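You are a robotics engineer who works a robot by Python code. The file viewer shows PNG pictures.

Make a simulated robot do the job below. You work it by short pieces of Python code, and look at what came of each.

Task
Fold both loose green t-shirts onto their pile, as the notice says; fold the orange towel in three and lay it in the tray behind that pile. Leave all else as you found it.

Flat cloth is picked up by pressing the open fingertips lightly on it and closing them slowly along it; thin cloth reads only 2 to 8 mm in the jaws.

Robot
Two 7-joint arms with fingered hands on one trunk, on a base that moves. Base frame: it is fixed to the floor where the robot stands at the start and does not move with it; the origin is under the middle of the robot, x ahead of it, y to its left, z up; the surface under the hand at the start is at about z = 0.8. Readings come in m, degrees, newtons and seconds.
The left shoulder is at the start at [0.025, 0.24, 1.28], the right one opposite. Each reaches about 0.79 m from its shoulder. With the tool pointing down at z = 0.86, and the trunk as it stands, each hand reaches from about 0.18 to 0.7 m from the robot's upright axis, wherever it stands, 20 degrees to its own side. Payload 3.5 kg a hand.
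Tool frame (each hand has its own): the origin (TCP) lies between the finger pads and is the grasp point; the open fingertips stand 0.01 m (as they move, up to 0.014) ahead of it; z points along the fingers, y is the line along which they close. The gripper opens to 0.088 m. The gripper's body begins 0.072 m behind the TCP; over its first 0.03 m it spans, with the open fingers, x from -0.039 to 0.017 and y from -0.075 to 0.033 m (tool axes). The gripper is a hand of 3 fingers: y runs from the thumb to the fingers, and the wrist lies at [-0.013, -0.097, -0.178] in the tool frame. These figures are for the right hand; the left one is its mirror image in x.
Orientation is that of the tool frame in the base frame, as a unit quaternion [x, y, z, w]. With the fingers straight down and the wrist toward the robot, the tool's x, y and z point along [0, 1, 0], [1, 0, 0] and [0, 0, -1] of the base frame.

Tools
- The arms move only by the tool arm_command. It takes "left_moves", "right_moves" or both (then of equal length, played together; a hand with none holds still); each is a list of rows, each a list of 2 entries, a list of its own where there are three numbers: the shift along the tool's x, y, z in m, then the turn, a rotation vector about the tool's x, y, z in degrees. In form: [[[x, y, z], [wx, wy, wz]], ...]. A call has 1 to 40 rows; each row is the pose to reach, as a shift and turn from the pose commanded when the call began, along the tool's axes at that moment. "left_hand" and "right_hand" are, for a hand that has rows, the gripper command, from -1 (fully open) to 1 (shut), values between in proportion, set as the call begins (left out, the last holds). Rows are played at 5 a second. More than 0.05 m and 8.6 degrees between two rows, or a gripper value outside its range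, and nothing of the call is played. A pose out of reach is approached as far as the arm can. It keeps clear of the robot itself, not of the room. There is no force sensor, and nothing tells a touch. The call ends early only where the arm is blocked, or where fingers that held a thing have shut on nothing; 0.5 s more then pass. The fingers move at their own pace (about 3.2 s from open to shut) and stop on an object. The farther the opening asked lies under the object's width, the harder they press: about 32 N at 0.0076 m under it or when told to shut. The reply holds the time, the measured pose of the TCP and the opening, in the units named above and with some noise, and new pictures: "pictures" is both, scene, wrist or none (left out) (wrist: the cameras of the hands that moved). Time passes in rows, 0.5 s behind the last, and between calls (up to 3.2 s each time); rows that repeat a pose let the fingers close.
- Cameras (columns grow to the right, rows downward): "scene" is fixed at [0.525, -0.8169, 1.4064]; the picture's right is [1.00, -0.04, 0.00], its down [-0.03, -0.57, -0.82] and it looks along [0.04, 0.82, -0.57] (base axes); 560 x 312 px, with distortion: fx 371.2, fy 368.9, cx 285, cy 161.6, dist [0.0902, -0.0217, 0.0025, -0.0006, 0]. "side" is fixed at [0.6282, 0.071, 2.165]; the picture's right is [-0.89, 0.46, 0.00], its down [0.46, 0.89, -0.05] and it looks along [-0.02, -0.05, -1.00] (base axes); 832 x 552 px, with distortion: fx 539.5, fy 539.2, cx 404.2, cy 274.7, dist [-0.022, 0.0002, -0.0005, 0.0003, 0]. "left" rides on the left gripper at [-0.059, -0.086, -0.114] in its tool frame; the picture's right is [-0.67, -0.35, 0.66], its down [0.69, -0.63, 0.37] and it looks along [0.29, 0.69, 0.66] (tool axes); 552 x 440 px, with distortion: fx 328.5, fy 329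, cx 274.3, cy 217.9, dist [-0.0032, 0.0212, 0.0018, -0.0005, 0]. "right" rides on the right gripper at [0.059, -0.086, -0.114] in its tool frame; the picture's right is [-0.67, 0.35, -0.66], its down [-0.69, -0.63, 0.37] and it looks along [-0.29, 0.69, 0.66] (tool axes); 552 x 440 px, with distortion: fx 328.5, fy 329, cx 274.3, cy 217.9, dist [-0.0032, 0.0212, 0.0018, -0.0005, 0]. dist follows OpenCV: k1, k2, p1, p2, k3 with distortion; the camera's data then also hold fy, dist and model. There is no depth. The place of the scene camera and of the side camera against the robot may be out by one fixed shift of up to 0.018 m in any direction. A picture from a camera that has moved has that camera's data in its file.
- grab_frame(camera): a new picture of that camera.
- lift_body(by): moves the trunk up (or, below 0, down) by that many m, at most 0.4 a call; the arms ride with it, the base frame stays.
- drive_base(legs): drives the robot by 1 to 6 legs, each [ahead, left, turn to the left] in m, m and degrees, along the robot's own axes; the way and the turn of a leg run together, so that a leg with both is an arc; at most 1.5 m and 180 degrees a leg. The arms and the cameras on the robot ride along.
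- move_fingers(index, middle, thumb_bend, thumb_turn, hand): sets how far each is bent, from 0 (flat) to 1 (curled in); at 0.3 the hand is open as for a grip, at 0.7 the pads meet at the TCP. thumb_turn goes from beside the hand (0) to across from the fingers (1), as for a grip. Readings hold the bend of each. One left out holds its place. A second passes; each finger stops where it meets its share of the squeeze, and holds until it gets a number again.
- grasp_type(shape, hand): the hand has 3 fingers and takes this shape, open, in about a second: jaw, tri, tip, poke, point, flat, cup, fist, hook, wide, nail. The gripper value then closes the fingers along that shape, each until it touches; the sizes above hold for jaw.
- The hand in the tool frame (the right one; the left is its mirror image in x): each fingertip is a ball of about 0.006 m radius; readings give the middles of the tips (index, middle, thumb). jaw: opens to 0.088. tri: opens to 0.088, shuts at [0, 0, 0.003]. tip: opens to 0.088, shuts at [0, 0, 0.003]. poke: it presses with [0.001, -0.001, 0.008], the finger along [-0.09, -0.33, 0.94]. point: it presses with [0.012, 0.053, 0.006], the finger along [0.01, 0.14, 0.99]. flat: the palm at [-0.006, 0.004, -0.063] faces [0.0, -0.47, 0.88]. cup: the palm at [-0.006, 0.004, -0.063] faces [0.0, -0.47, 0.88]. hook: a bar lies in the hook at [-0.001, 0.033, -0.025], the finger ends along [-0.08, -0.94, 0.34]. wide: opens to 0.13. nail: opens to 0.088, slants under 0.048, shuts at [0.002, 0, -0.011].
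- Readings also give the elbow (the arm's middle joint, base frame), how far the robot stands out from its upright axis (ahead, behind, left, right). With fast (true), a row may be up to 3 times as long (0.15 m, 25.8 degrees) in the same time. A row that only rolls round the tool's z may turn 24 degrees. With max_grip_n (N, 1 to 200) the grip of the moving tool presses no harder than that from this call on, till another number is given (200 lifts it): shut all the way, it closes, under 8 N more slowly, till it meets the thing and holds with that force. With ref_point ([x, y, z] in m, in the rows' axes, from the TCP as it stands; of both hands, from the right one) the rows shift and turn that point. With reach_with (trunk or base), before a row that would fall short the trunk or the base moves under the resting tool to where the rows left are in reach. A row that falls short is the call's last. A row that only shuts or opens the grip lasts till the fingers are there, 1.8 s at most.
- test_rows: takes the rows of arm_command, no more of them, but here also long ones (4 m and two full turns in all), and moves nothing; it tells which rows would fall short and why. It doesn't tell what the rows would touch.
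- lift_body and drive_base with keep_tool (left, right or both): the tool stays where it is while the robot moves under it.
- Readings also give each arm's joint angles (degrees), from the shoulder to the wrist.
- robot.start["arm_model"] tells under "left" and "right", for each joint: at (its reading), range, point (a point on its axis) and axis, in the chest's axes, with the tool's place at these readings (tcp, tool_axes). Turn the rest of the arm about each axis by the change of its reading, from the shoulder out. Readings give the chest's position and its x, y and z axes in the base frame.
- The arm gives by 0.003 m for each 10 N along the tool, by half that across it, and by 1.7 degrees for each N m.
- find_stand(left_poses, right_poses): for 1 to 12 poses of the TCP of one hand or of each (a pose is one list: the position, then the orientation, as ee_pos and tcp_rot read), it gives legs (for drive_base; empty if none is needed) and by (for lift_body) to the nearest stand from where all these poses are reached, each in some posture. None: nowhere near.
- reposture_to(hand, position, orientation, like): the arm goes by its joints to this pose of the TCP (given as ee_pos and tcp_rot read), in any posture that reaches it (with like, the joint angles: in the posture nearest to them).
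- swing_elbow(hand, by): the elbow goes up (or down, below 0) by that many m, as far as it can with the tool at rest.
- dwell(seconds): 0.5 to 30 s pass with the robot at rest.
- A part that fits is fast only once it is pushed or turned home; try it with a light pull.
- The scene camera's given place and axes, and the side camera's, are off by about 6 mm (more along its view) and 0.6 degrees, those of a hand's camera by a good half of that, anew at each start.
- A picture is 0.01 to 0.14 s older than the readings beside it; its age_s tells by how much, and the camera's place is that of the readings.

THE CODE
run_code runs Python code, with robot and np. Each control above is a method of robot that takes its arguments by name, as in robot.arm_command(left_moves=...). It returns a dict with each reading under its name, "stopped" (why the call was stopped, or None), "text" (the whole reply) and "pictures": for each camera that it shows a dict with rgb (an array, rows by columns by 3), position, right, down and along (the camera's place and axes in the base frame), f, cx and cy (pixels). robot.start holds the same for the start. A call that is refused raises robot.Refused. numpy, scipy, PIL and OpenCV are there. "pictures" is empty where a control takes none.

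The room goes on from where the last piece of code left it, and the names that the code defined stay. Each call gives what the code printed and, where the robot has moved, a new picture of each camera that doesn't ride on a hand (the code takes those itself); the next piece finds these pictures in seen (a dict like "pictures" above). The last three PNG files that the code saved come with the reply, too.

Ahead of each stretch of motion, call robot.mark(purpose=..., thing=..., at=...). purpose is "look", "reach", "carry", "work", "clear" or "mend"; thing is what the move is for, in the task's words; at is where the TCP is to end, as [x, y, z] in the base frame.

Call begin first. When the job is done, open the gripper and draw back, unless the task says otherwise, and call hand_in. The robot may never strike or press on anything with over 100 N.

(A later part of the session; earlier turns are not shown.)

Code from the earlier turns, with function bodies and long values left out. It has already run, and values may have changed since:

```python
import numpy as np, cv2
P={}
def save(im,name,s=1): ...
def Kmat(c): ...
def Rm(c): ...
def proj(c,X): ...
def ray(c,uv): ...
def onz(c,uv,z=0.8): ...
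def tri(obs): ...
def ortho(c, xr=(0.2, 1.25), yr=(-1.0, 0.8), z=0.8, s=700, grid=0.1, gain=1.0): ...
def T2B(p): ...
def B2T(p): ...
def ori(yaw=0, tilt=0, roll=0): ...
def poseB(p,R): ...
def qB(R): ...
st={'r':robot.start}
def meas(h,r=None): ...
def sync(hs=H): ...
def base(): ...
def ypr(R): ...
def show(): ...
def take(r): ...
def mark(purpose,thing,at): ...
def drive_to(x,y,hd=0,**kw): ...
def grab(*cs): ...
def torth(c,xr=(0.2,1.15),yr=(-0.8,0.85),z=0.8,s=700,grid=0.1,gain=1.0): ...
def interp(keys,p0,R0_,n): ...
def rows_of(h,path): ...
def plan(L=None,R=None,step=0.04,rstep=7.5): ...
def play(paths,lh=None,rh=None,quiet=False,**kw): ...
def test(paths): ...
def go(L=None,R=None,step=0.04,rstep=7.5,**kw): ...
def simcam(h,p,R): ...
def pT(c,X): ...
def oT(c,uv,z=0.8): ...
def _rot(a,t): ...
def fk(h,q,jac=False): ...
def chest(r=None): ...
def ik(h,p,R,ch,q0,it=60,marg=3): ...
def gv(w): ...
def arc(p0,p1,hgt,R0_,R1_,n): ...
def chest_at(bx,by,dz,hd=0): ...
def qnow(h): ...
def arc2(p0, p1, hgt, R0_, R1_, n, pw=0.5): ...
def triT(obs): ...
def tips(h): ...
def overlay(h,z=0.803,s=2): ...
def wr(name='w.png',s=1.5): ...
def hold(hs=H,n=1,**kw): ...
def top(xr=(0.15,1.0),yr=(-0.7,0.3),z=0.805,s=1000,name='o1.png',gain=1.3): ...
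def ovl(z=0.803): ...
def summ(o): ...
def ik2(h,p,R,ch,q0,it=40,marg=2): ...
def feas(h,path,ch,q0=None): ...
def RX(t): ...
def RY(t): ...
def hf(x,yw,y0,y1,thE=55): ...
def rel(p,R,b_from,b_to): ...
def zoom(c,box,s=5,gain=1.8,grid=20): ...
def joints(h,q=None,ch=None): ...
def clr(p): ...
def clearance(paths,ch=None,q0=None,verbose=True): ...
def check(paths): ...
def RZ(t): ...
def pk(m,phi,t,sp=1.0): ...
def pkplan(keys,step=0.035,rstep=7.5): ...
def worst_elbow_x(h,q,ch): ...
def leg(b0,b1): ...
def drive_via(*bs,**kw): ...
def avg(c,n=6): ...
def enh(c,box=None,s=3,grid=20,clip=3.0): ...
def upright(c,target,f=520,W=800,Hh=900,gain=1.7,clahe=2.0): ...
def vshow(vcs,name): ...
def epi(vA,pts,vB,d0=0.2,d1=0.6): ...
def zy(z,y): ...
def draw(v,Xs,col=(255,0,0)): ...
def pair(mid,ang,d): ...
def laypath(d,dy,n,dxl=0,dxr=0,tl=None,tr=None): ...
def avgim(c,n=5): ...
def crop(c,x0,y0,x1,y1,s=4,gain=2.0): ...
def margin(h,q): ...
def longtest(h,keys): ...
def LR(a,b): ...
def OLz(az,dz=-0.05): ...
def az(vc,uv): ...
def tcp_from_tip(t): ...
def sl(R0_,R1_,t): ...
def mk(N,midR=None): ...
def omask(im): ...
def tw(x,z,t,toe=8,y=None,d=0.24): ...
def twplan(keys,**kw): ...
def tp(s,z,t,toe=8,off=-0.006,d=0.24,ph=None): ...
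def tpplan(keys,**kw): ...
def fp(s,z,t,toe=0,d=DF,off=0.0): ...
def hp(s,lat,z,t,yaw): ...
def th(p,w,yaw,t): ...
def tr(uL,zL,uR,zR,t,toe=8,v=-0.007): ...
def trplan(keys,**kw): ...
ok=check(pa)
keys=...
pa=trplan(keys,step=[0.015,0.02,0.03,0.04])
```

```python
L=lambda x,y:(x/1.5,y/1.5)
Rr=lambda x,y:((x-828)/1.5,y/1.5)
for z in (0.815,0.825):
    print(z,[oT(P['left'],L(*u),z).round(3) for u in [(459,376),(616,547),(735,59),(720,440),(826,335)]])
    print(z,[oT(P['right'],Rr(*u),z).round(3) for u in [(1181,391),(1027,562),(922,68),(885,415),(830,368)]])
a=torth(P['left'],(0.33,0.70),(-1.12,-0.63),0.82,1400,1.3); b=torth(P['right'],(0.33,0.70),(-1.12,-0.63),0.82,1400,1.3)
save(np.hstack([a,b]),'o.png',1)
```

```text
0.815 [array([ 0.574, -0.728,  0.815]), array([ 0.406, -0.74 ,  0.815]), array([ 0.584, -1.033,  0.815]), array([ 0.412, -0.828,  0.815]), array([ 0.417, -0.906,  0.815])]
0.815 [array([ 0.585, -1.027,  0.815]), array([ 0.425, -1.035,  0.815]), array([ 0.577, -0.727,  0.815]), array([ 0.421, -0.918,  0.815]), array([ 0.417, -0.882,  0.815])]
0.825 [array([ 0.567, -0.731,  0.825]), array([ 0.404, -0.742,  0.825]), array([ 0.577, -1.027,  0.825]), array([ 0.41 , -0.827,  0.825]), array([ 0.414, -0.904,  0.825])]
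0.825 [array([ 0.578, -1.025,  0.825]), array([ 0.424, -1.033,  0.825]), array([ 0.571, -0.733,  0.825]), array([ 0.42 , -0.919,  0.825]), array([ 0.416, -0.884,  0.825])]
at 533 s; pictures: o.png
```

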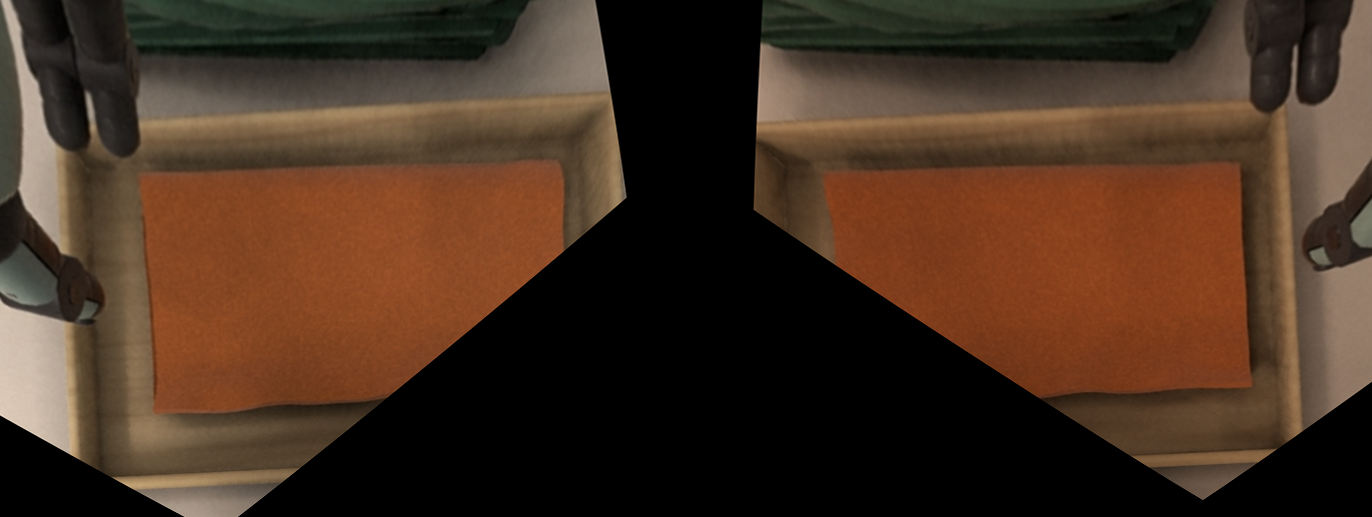

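```python
avgim('left',6); avgim('right',6)
from PIL import Image
def cz(c,box,s,g=1.5):
    im=np.clip(P[c]['rgb'].astype(float)*g,0,255).astype(np.uint8)
    x0,y0,x1,y1=box
    return np.array(Image.fromarray(im[y0:y1,x0:x1]).resize(((x1-x0)*s,(y1-y0)*s),Image.BICUBIC))
save(cz('left',(285,190,552,400),5),'a.png',1)
save(cz('right',(0,200,267,410),5),'b.png',1)
```

```text
at 533 s; pictures: a.png, b.png
```

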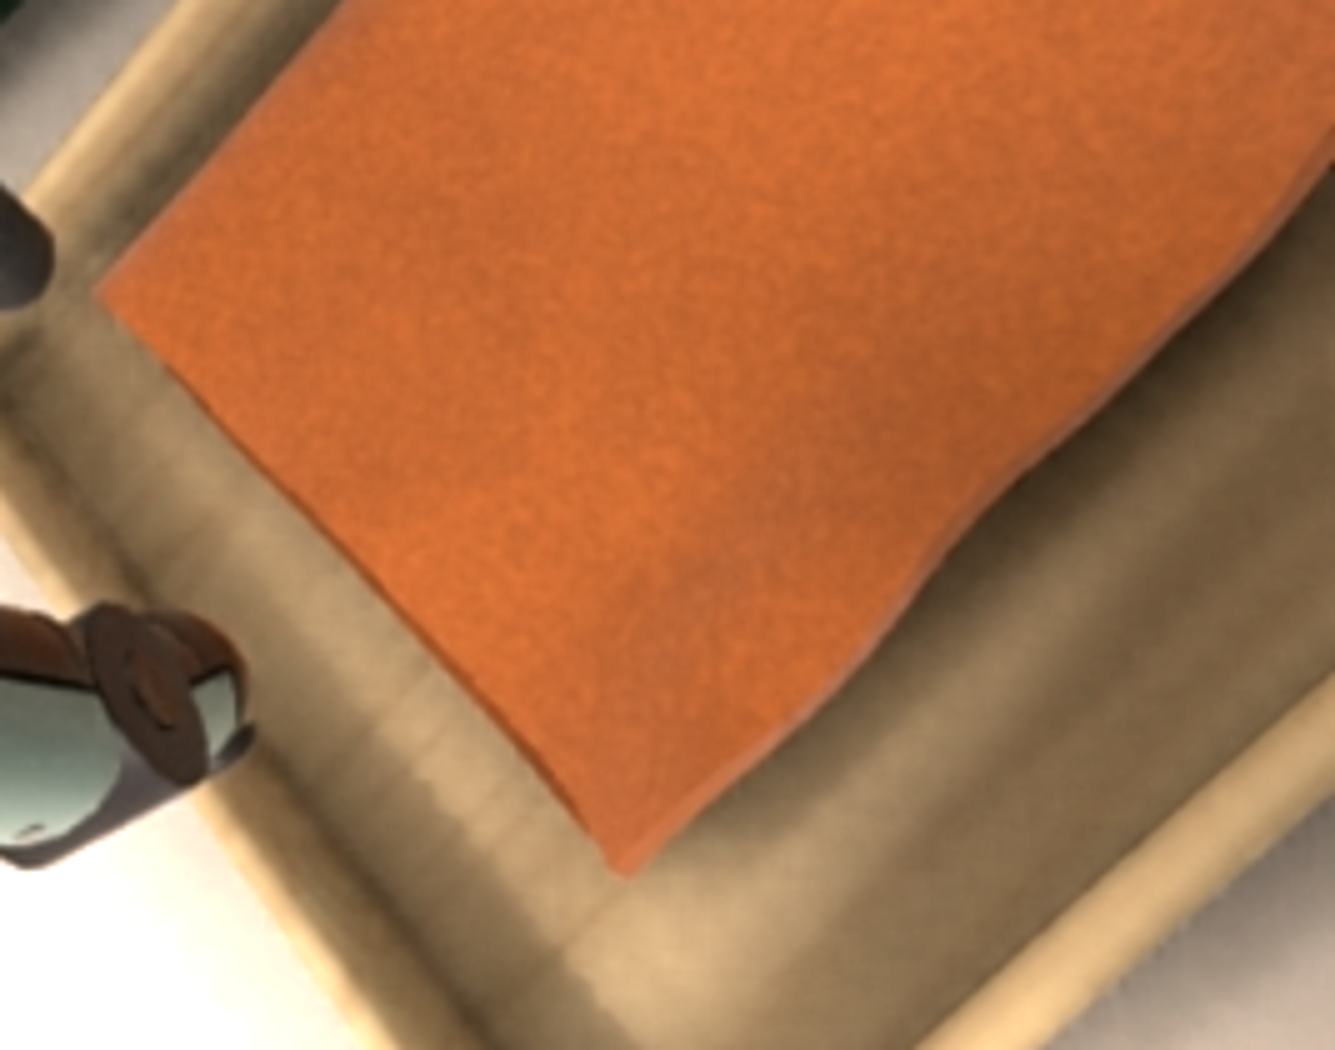

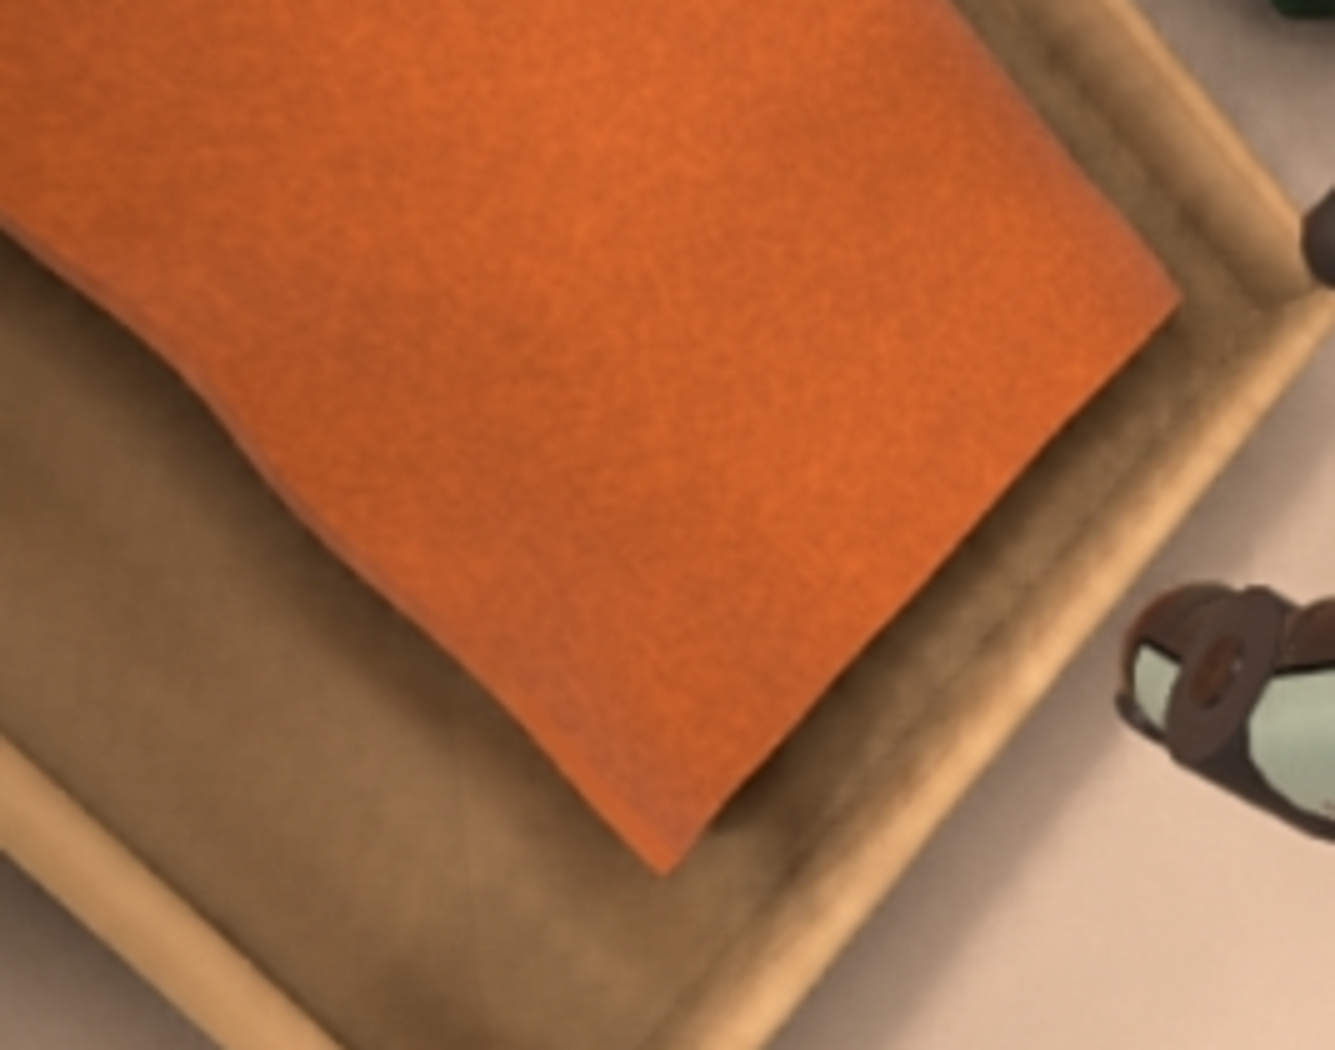

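```python
P0={c:dict(P[c]) for c in ('left','right')}
print({k:v for k,v in st['r'].items() if 'stand' in k or 'out' in k})
pa=trplan([(-0.055,1.06,-0.045,1.06,-6)],step=0.015)
ok=check(pa); print(ok)
```

```text
{"left joints allow a turn about the tool's z of": [140.0, -80.0], "right joints allow a turn about the tool's z of": [40.0, -130.0], 'stands out': [0.46, 0.26, 0.42, 0.45]}
 clear left {'elbow': 0.306, 'fore': 0.311, 'wrist': 0.339, 'cam': 0.301} ikerr 0.0
 clear right {'elbow': 0.206, 'fore': 0.238, 'wrist': 0.339, 'cam': 0.301} ikerr 0.0
True
at 533 s; pictures: scene, side
```

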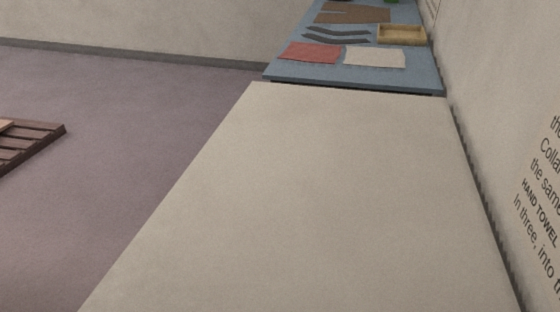

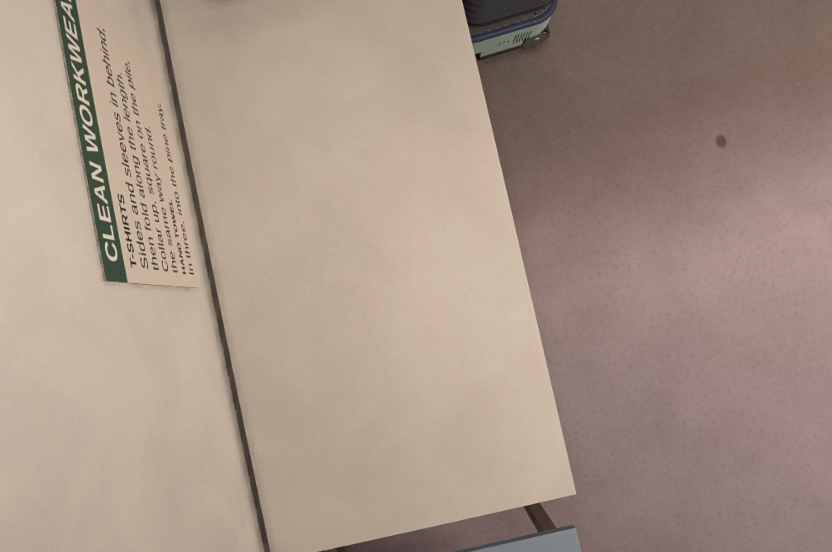

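```python
end=pa['right'][-1][0]+np.array([-0.2,0,0])
mark('clear','orange towel',end)
play(pa,lh=-1,rh=-1)
r=drive_to(-0.167,-0.863,5); print(r['stopped']); show()
avgim('left',5); avgim('right',5); wr()
```

```text
t 533.7 stopped None base [ 0.033 -0.863  4.966] chest [ 0.026 -0.864  1.211]
  left [ 0.4311 -0.7755  1.0589] err [-0.0002 -0.0023 -0.0011] ypr [-4.9 -6.1  0.1] w 0.0812 elb [ 0.32 -0.48  1.17] q [74, 43, -54, 126, 101, -125, 122]
  right [ 0.4534 -0.9946  1.0596] err [-0.0002 -0.0023 -0.0004] ypr [11.3 -5.9  0.1] w 0.0831 elb [ 0.32 -1.24  1.07] q [47, 43, -22, 132, 112, -152, 118]
None
t 536.0 stopped None base [-0.174 -0.863  4.566] chest [-0.181 -0.864  1.211]
  left [ 0.2248 -0.7757  1.0598] err [0. 0. 0.] ypr [-5.1 -5.9  0.1] w 0.0812 elb [ 0.12 -0.48  1.17] q [74, 43, -54, 126, 101, -125, 122]
  right [ 0.2466 -0.9956  1.0603] err [0. 0. 0.] ypr [11.2 -5.8  0.2] w 0.0831 elb [ 0.12 -1.24  1.07] q [47, 43, -22, 132, 112, -152, 118]
at 538 s; pictures: scene, side, w.png
```

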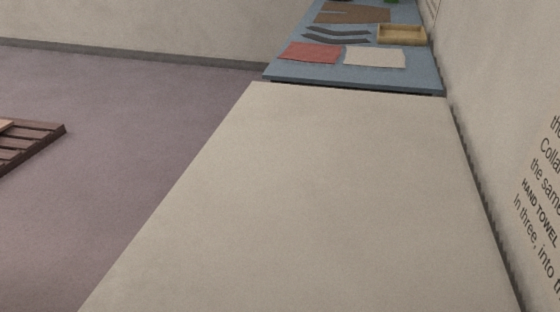

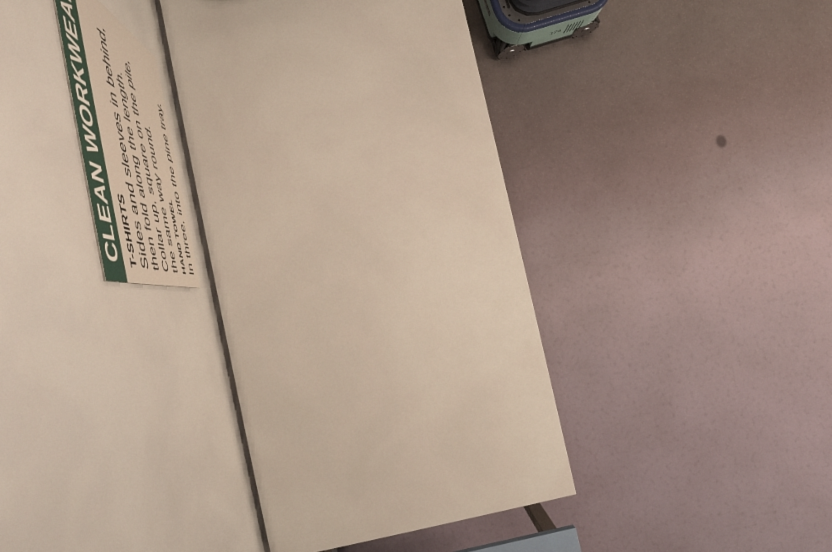

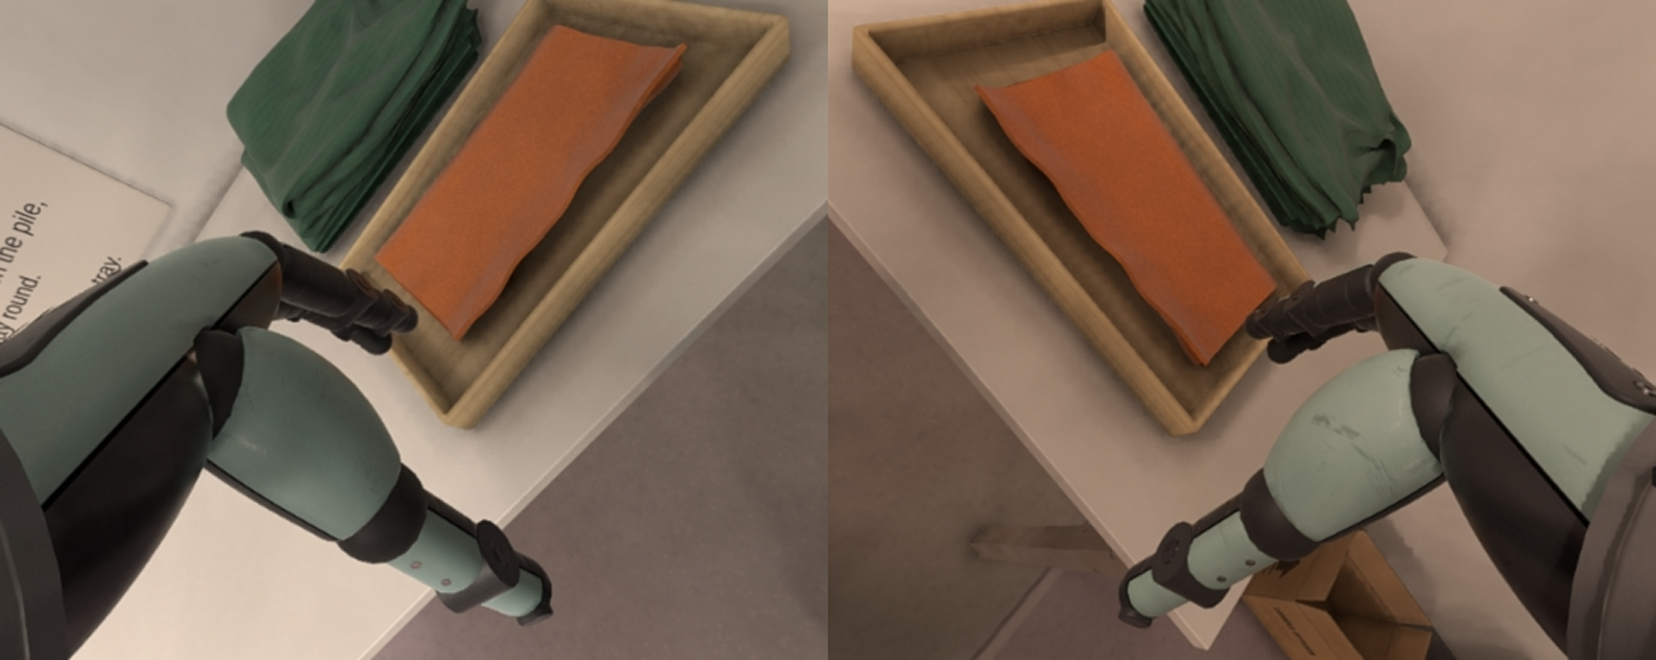

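```python
save(cz('left',(240,5,480,245),5,1.6),'a.png',1)
save(cz('right',(80,15,320,255),5,1.6),'b.png',1)
for n,ul,ur in [('nearL',(459,338),(977,87)),('nearR',(686,44),(1208,362)),('farL',(377,260),(1113,51)),('farR',(557,26),(1276,290)),('tray nearL',(446,418),(856,28)),('tray nearR',(787,17),(1196,422))]:
    print(n,triT([(P['left'],L(*ul)),(P['right'],Rr(*ur))]))
```

```text
nearL (array([ 0.4036, -0.7468,  0.8337]), [array([-1.1, -0.8]), array([-1.3,  1. ])])
nearR (array([ 0.4104, -1.0257,  0.8539]), [array([-0.4, -0.2]), array([-0.3,  0.2])])
farL (array([ 0.5764, -0.7299,  0.8165]), [array([-1. , -0.7]), array([-1. ,  0.9])])
farR (array([ 0.5719, -1.0284,  0.8218]), [array([1. , 0.6]), array([ 0.8, -0.7])])
tray nearL (array([ 0.3534, -0.6948,  0.8384]), [array([-0.2, -0.1]), array([-0.3,  0.2])])
tray nearR (array([ 0.3573, -1.0503,  0.8643]), [array([-2.2, -1.1]), array([-1.5,  1.4])])
at 538 s; pictures: a.png, b.png
```

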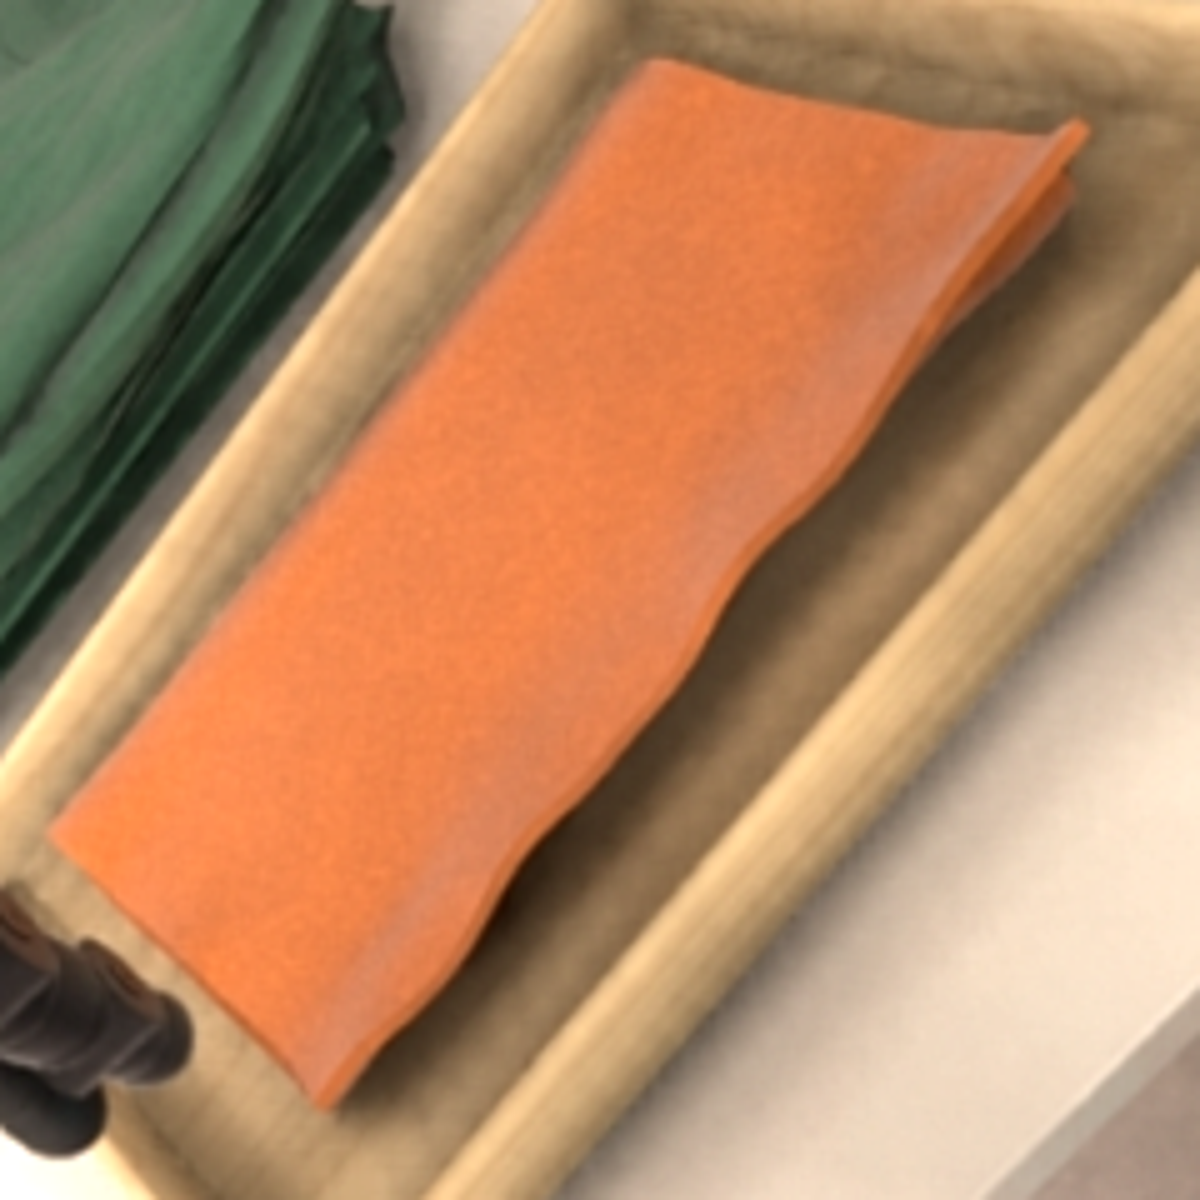

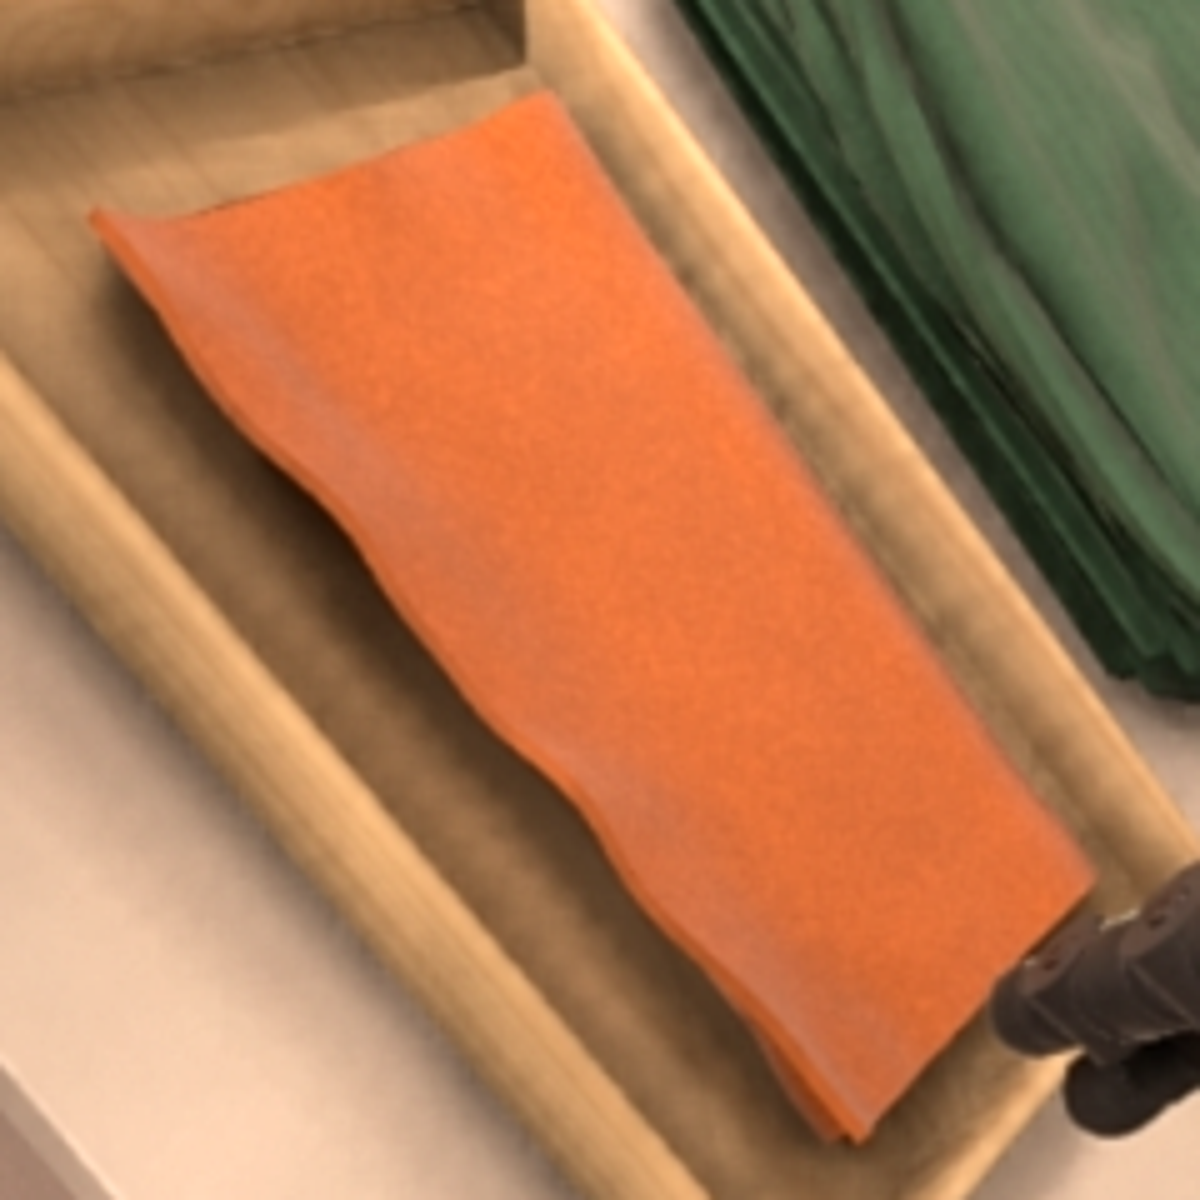

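```python
A=lambda x,y:(240+(x+0.5)/5-0.5,5+(y+0.5)/5-0.5)
B=lambda x,y:(80+(x+0.5)/5-0.5,15+(y+0.5)/5-0.5)
A0=lambda x,y:(285+(x+0.5)/5-0.5,190+(y+0.5)/5-0.5)
B0=lambda x,y:(0+(x+0.5)/5-0.5,200+(y+0.5)/5-0.5)
print('nearL',triT([(P['left'],A(325,1108)),(P['right'],B(92,213)),(P0['left'],A0(625,878))]))
print('nearL',triT([(P['left'],A(325,1108)),(P0['left'],A0(625,878))]))
print('nearL',triT([(P['left'],A(325,1108)),(P['right'],B(92,213))]))
print('nearR',triT([(P['left'],A(1082,122)),(P['right'],B(860,1143)),(P0['right'],B0(663,876))]))
print('nearR',triT([(P['right'],B(860,1143)),(P0['right'],B0(663,876))]))
print('nearR',triT([(P['left'],A(1082,122)),(P['right'],B(860,1143))]))
print('nearR lower',triT([(P['left'],A(1073,185)),(P['right'],B(832,1143))]))
print('farL',triT([(P['left'],A(50,830)),(P['right'],B(548,92)),(P0['left'],A0(98,293))]))
print('farR',triT([(P['left'],A(655,60)),(P['right'],B(1096,882)),(P0['right'],B0(1180,296))]))
# near edge: intersect rays of the overhead view's edge with the far view's edge
def edge3(c1,pts1,c2,pts2):
    pts2=np.array(pts2); out=[]
    dense=np.vstack([np.linspace(pts2[i],pts2[i+1],40) for i in range(len(pts2)-1)])
    for u in pts1:
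        best=None
        for z in np.arange(0.80,0.89,0.0005):
            X=onz(c1,u,z); d=np.min(np.linalg.norm(dense-proj(c2,X),axis=1))
            if best is None or d<best[0]: best=(d,B2T(X))
        out.append(best[1].round(3))
    return out
eL=[A(*p) for p in [(330,1108),(380,1050),(450,975),(520,870),(600,780),(680,685),(750,570),(830,490),(900,390),(980,260),(1088,130)]]
eR=[B(*p) for p in [(90,220),(160,320),(225,415),(330,515),(400,615),(490,730),(570,800),(640,905),(700,970),(790,1070),(858,1143)]]
print(edge3(P0['left'],[A0(*p) for p in [(720,795),(830,700),(940,560),(1050,450),(1200,310),(1330,170)]],P['left'],eL))
print(edge3(P0['right'],[B0(*p) for p in [(5,232),(170,365),(300,520),(450,655),(560,772)]],P['right'],eR))
```

```text
nearL (array([ 0.4031, -0.7446,  0.8342]), [array([-0.8, -0.3]), array([-1.6, -0. ]), array([ 0.5, -1.4])])
nearL (array([ 0.4027, -0.7441,  0.8332]), [array([-0.5,  0.4]), array([ 0.7, -0.5])])
nearL (array([ 0.4048, -0.7443,  0.832 ]), [array([-0.7, -0.5]), array([-0.8,  0.7])])
nearR (array([ 0.4187, -1.0295,  0.8426]), [array([-0.5,  2.7]), array([ 1.9, -0.8]), array([-0.4,  2.4])])
nearR (array([ 0.4215, -1.0303,  0.8345]), [array([-0.,  0.]), array([-0., -0.])])
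nearR (array([ 0.4106, -1.0262,  0.8522]), [array([1.5, 0.7]), array([ 1., -1.])])
nearR lower (array([ 0.419 , -1.0259,  0.8298]), [array([1. , 0.5]), array([ 0.6, -0.7])])
farL (array([ 0.5708, -0.7323,  0.8251]), [array([-0.3,  0.6]), array([ 0.5, -0.1]), array([ 0.8, -0.2])])
farR (array([ 0.5818, -1.0277,  0.8176]), [array([-1.8,  2.5]), array([ 1.5, -0.5]), array([-0.4,  3.3])])
[array([ 0.403, -0.765,  0.831]), array([ 0.403, -0.789,  0.83 ]), array([ 0.408, -0.819,  0.829]), array([ 0.41 , -0.843,  0.828]), array([ 0.411, -0.875,  0.827]), array([ 0.413, -0.902,  0.83 ])]
[array([ 0.416, -0.883,  0.82 ]), array([ 0.419, -0.915,  0.825]), array([ 0.418, -0.947,  0.824]), array([ 0.421, -0.979,  0.825]), array([ 0.421, -1.006,  0.83 ])]
at 538 s; pictures: none, as the robot has not moved
```

```python
avgim('scene',5)
save(cz('scene',(240,0,480,110),5,1.3),'a.png',1)
save(np.hstack([crop('left',130,0,350,190,3,1.8),crop('right',190,0,410,190,3,1.8)]),'b.png',1)
show()
```

```text
t 536.0 stopped None base [-0.174 -0.863  4.566] chest [-0.181 -0.864  1.211]
  left [ 0.2248 -0.7757  1.0598] err [0. 0. 0.] ypr [-5.1 -5.9  0.1] w 0.0812 elb [ 0.12 -0.48  1.17] q [74, 43, -54, 126, 101, -125, 122]
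  right [ 0.2466 -0.9956  1.0603] err [0. 0. 0.] ypr [11.2 -5.8  0.2] w 0.0831 elb [ 0.12 -1.24  1.07] q [47, 43, -22, 132, 112, -152, 118]
at 541 s; pictures: a.png, b.png
```

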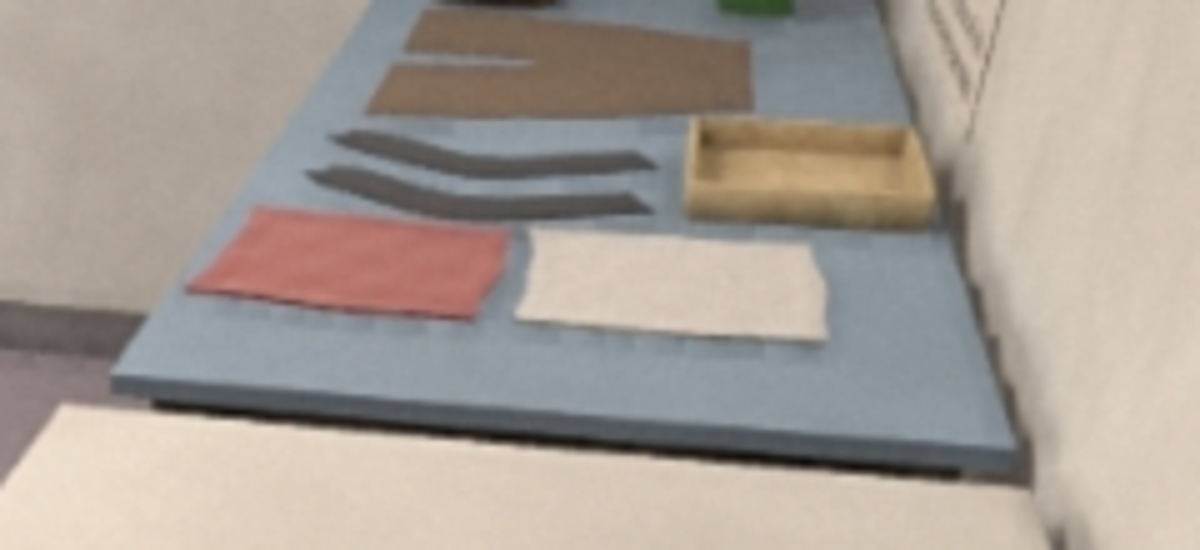

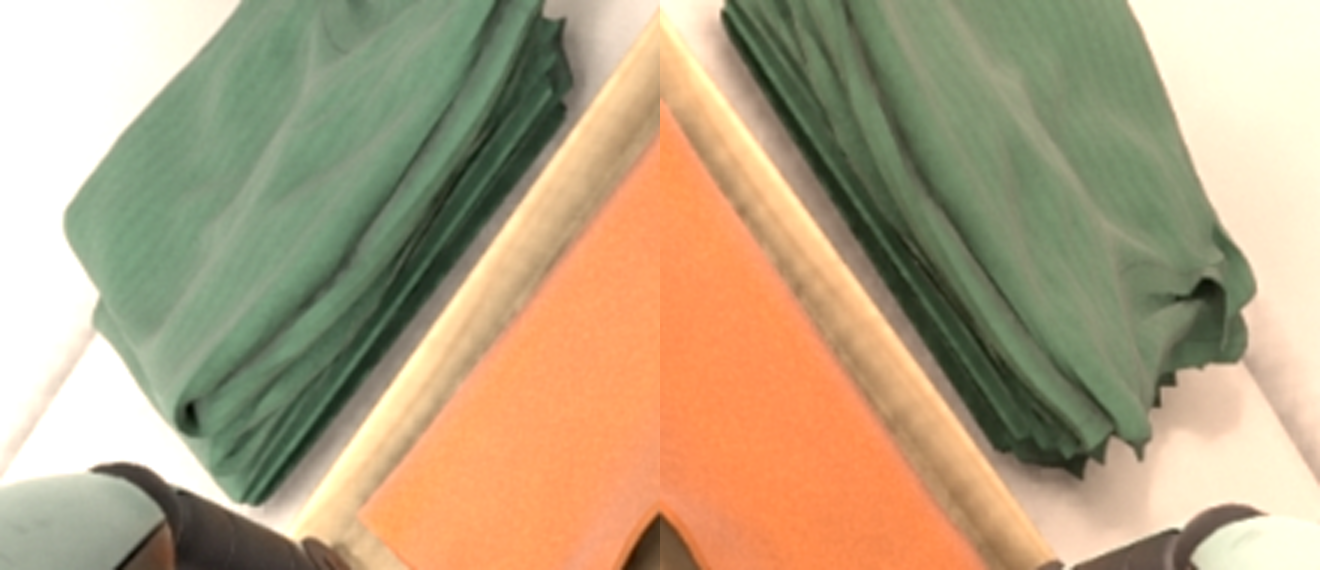

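Request:
hand_in()

```text
Handed in.
```

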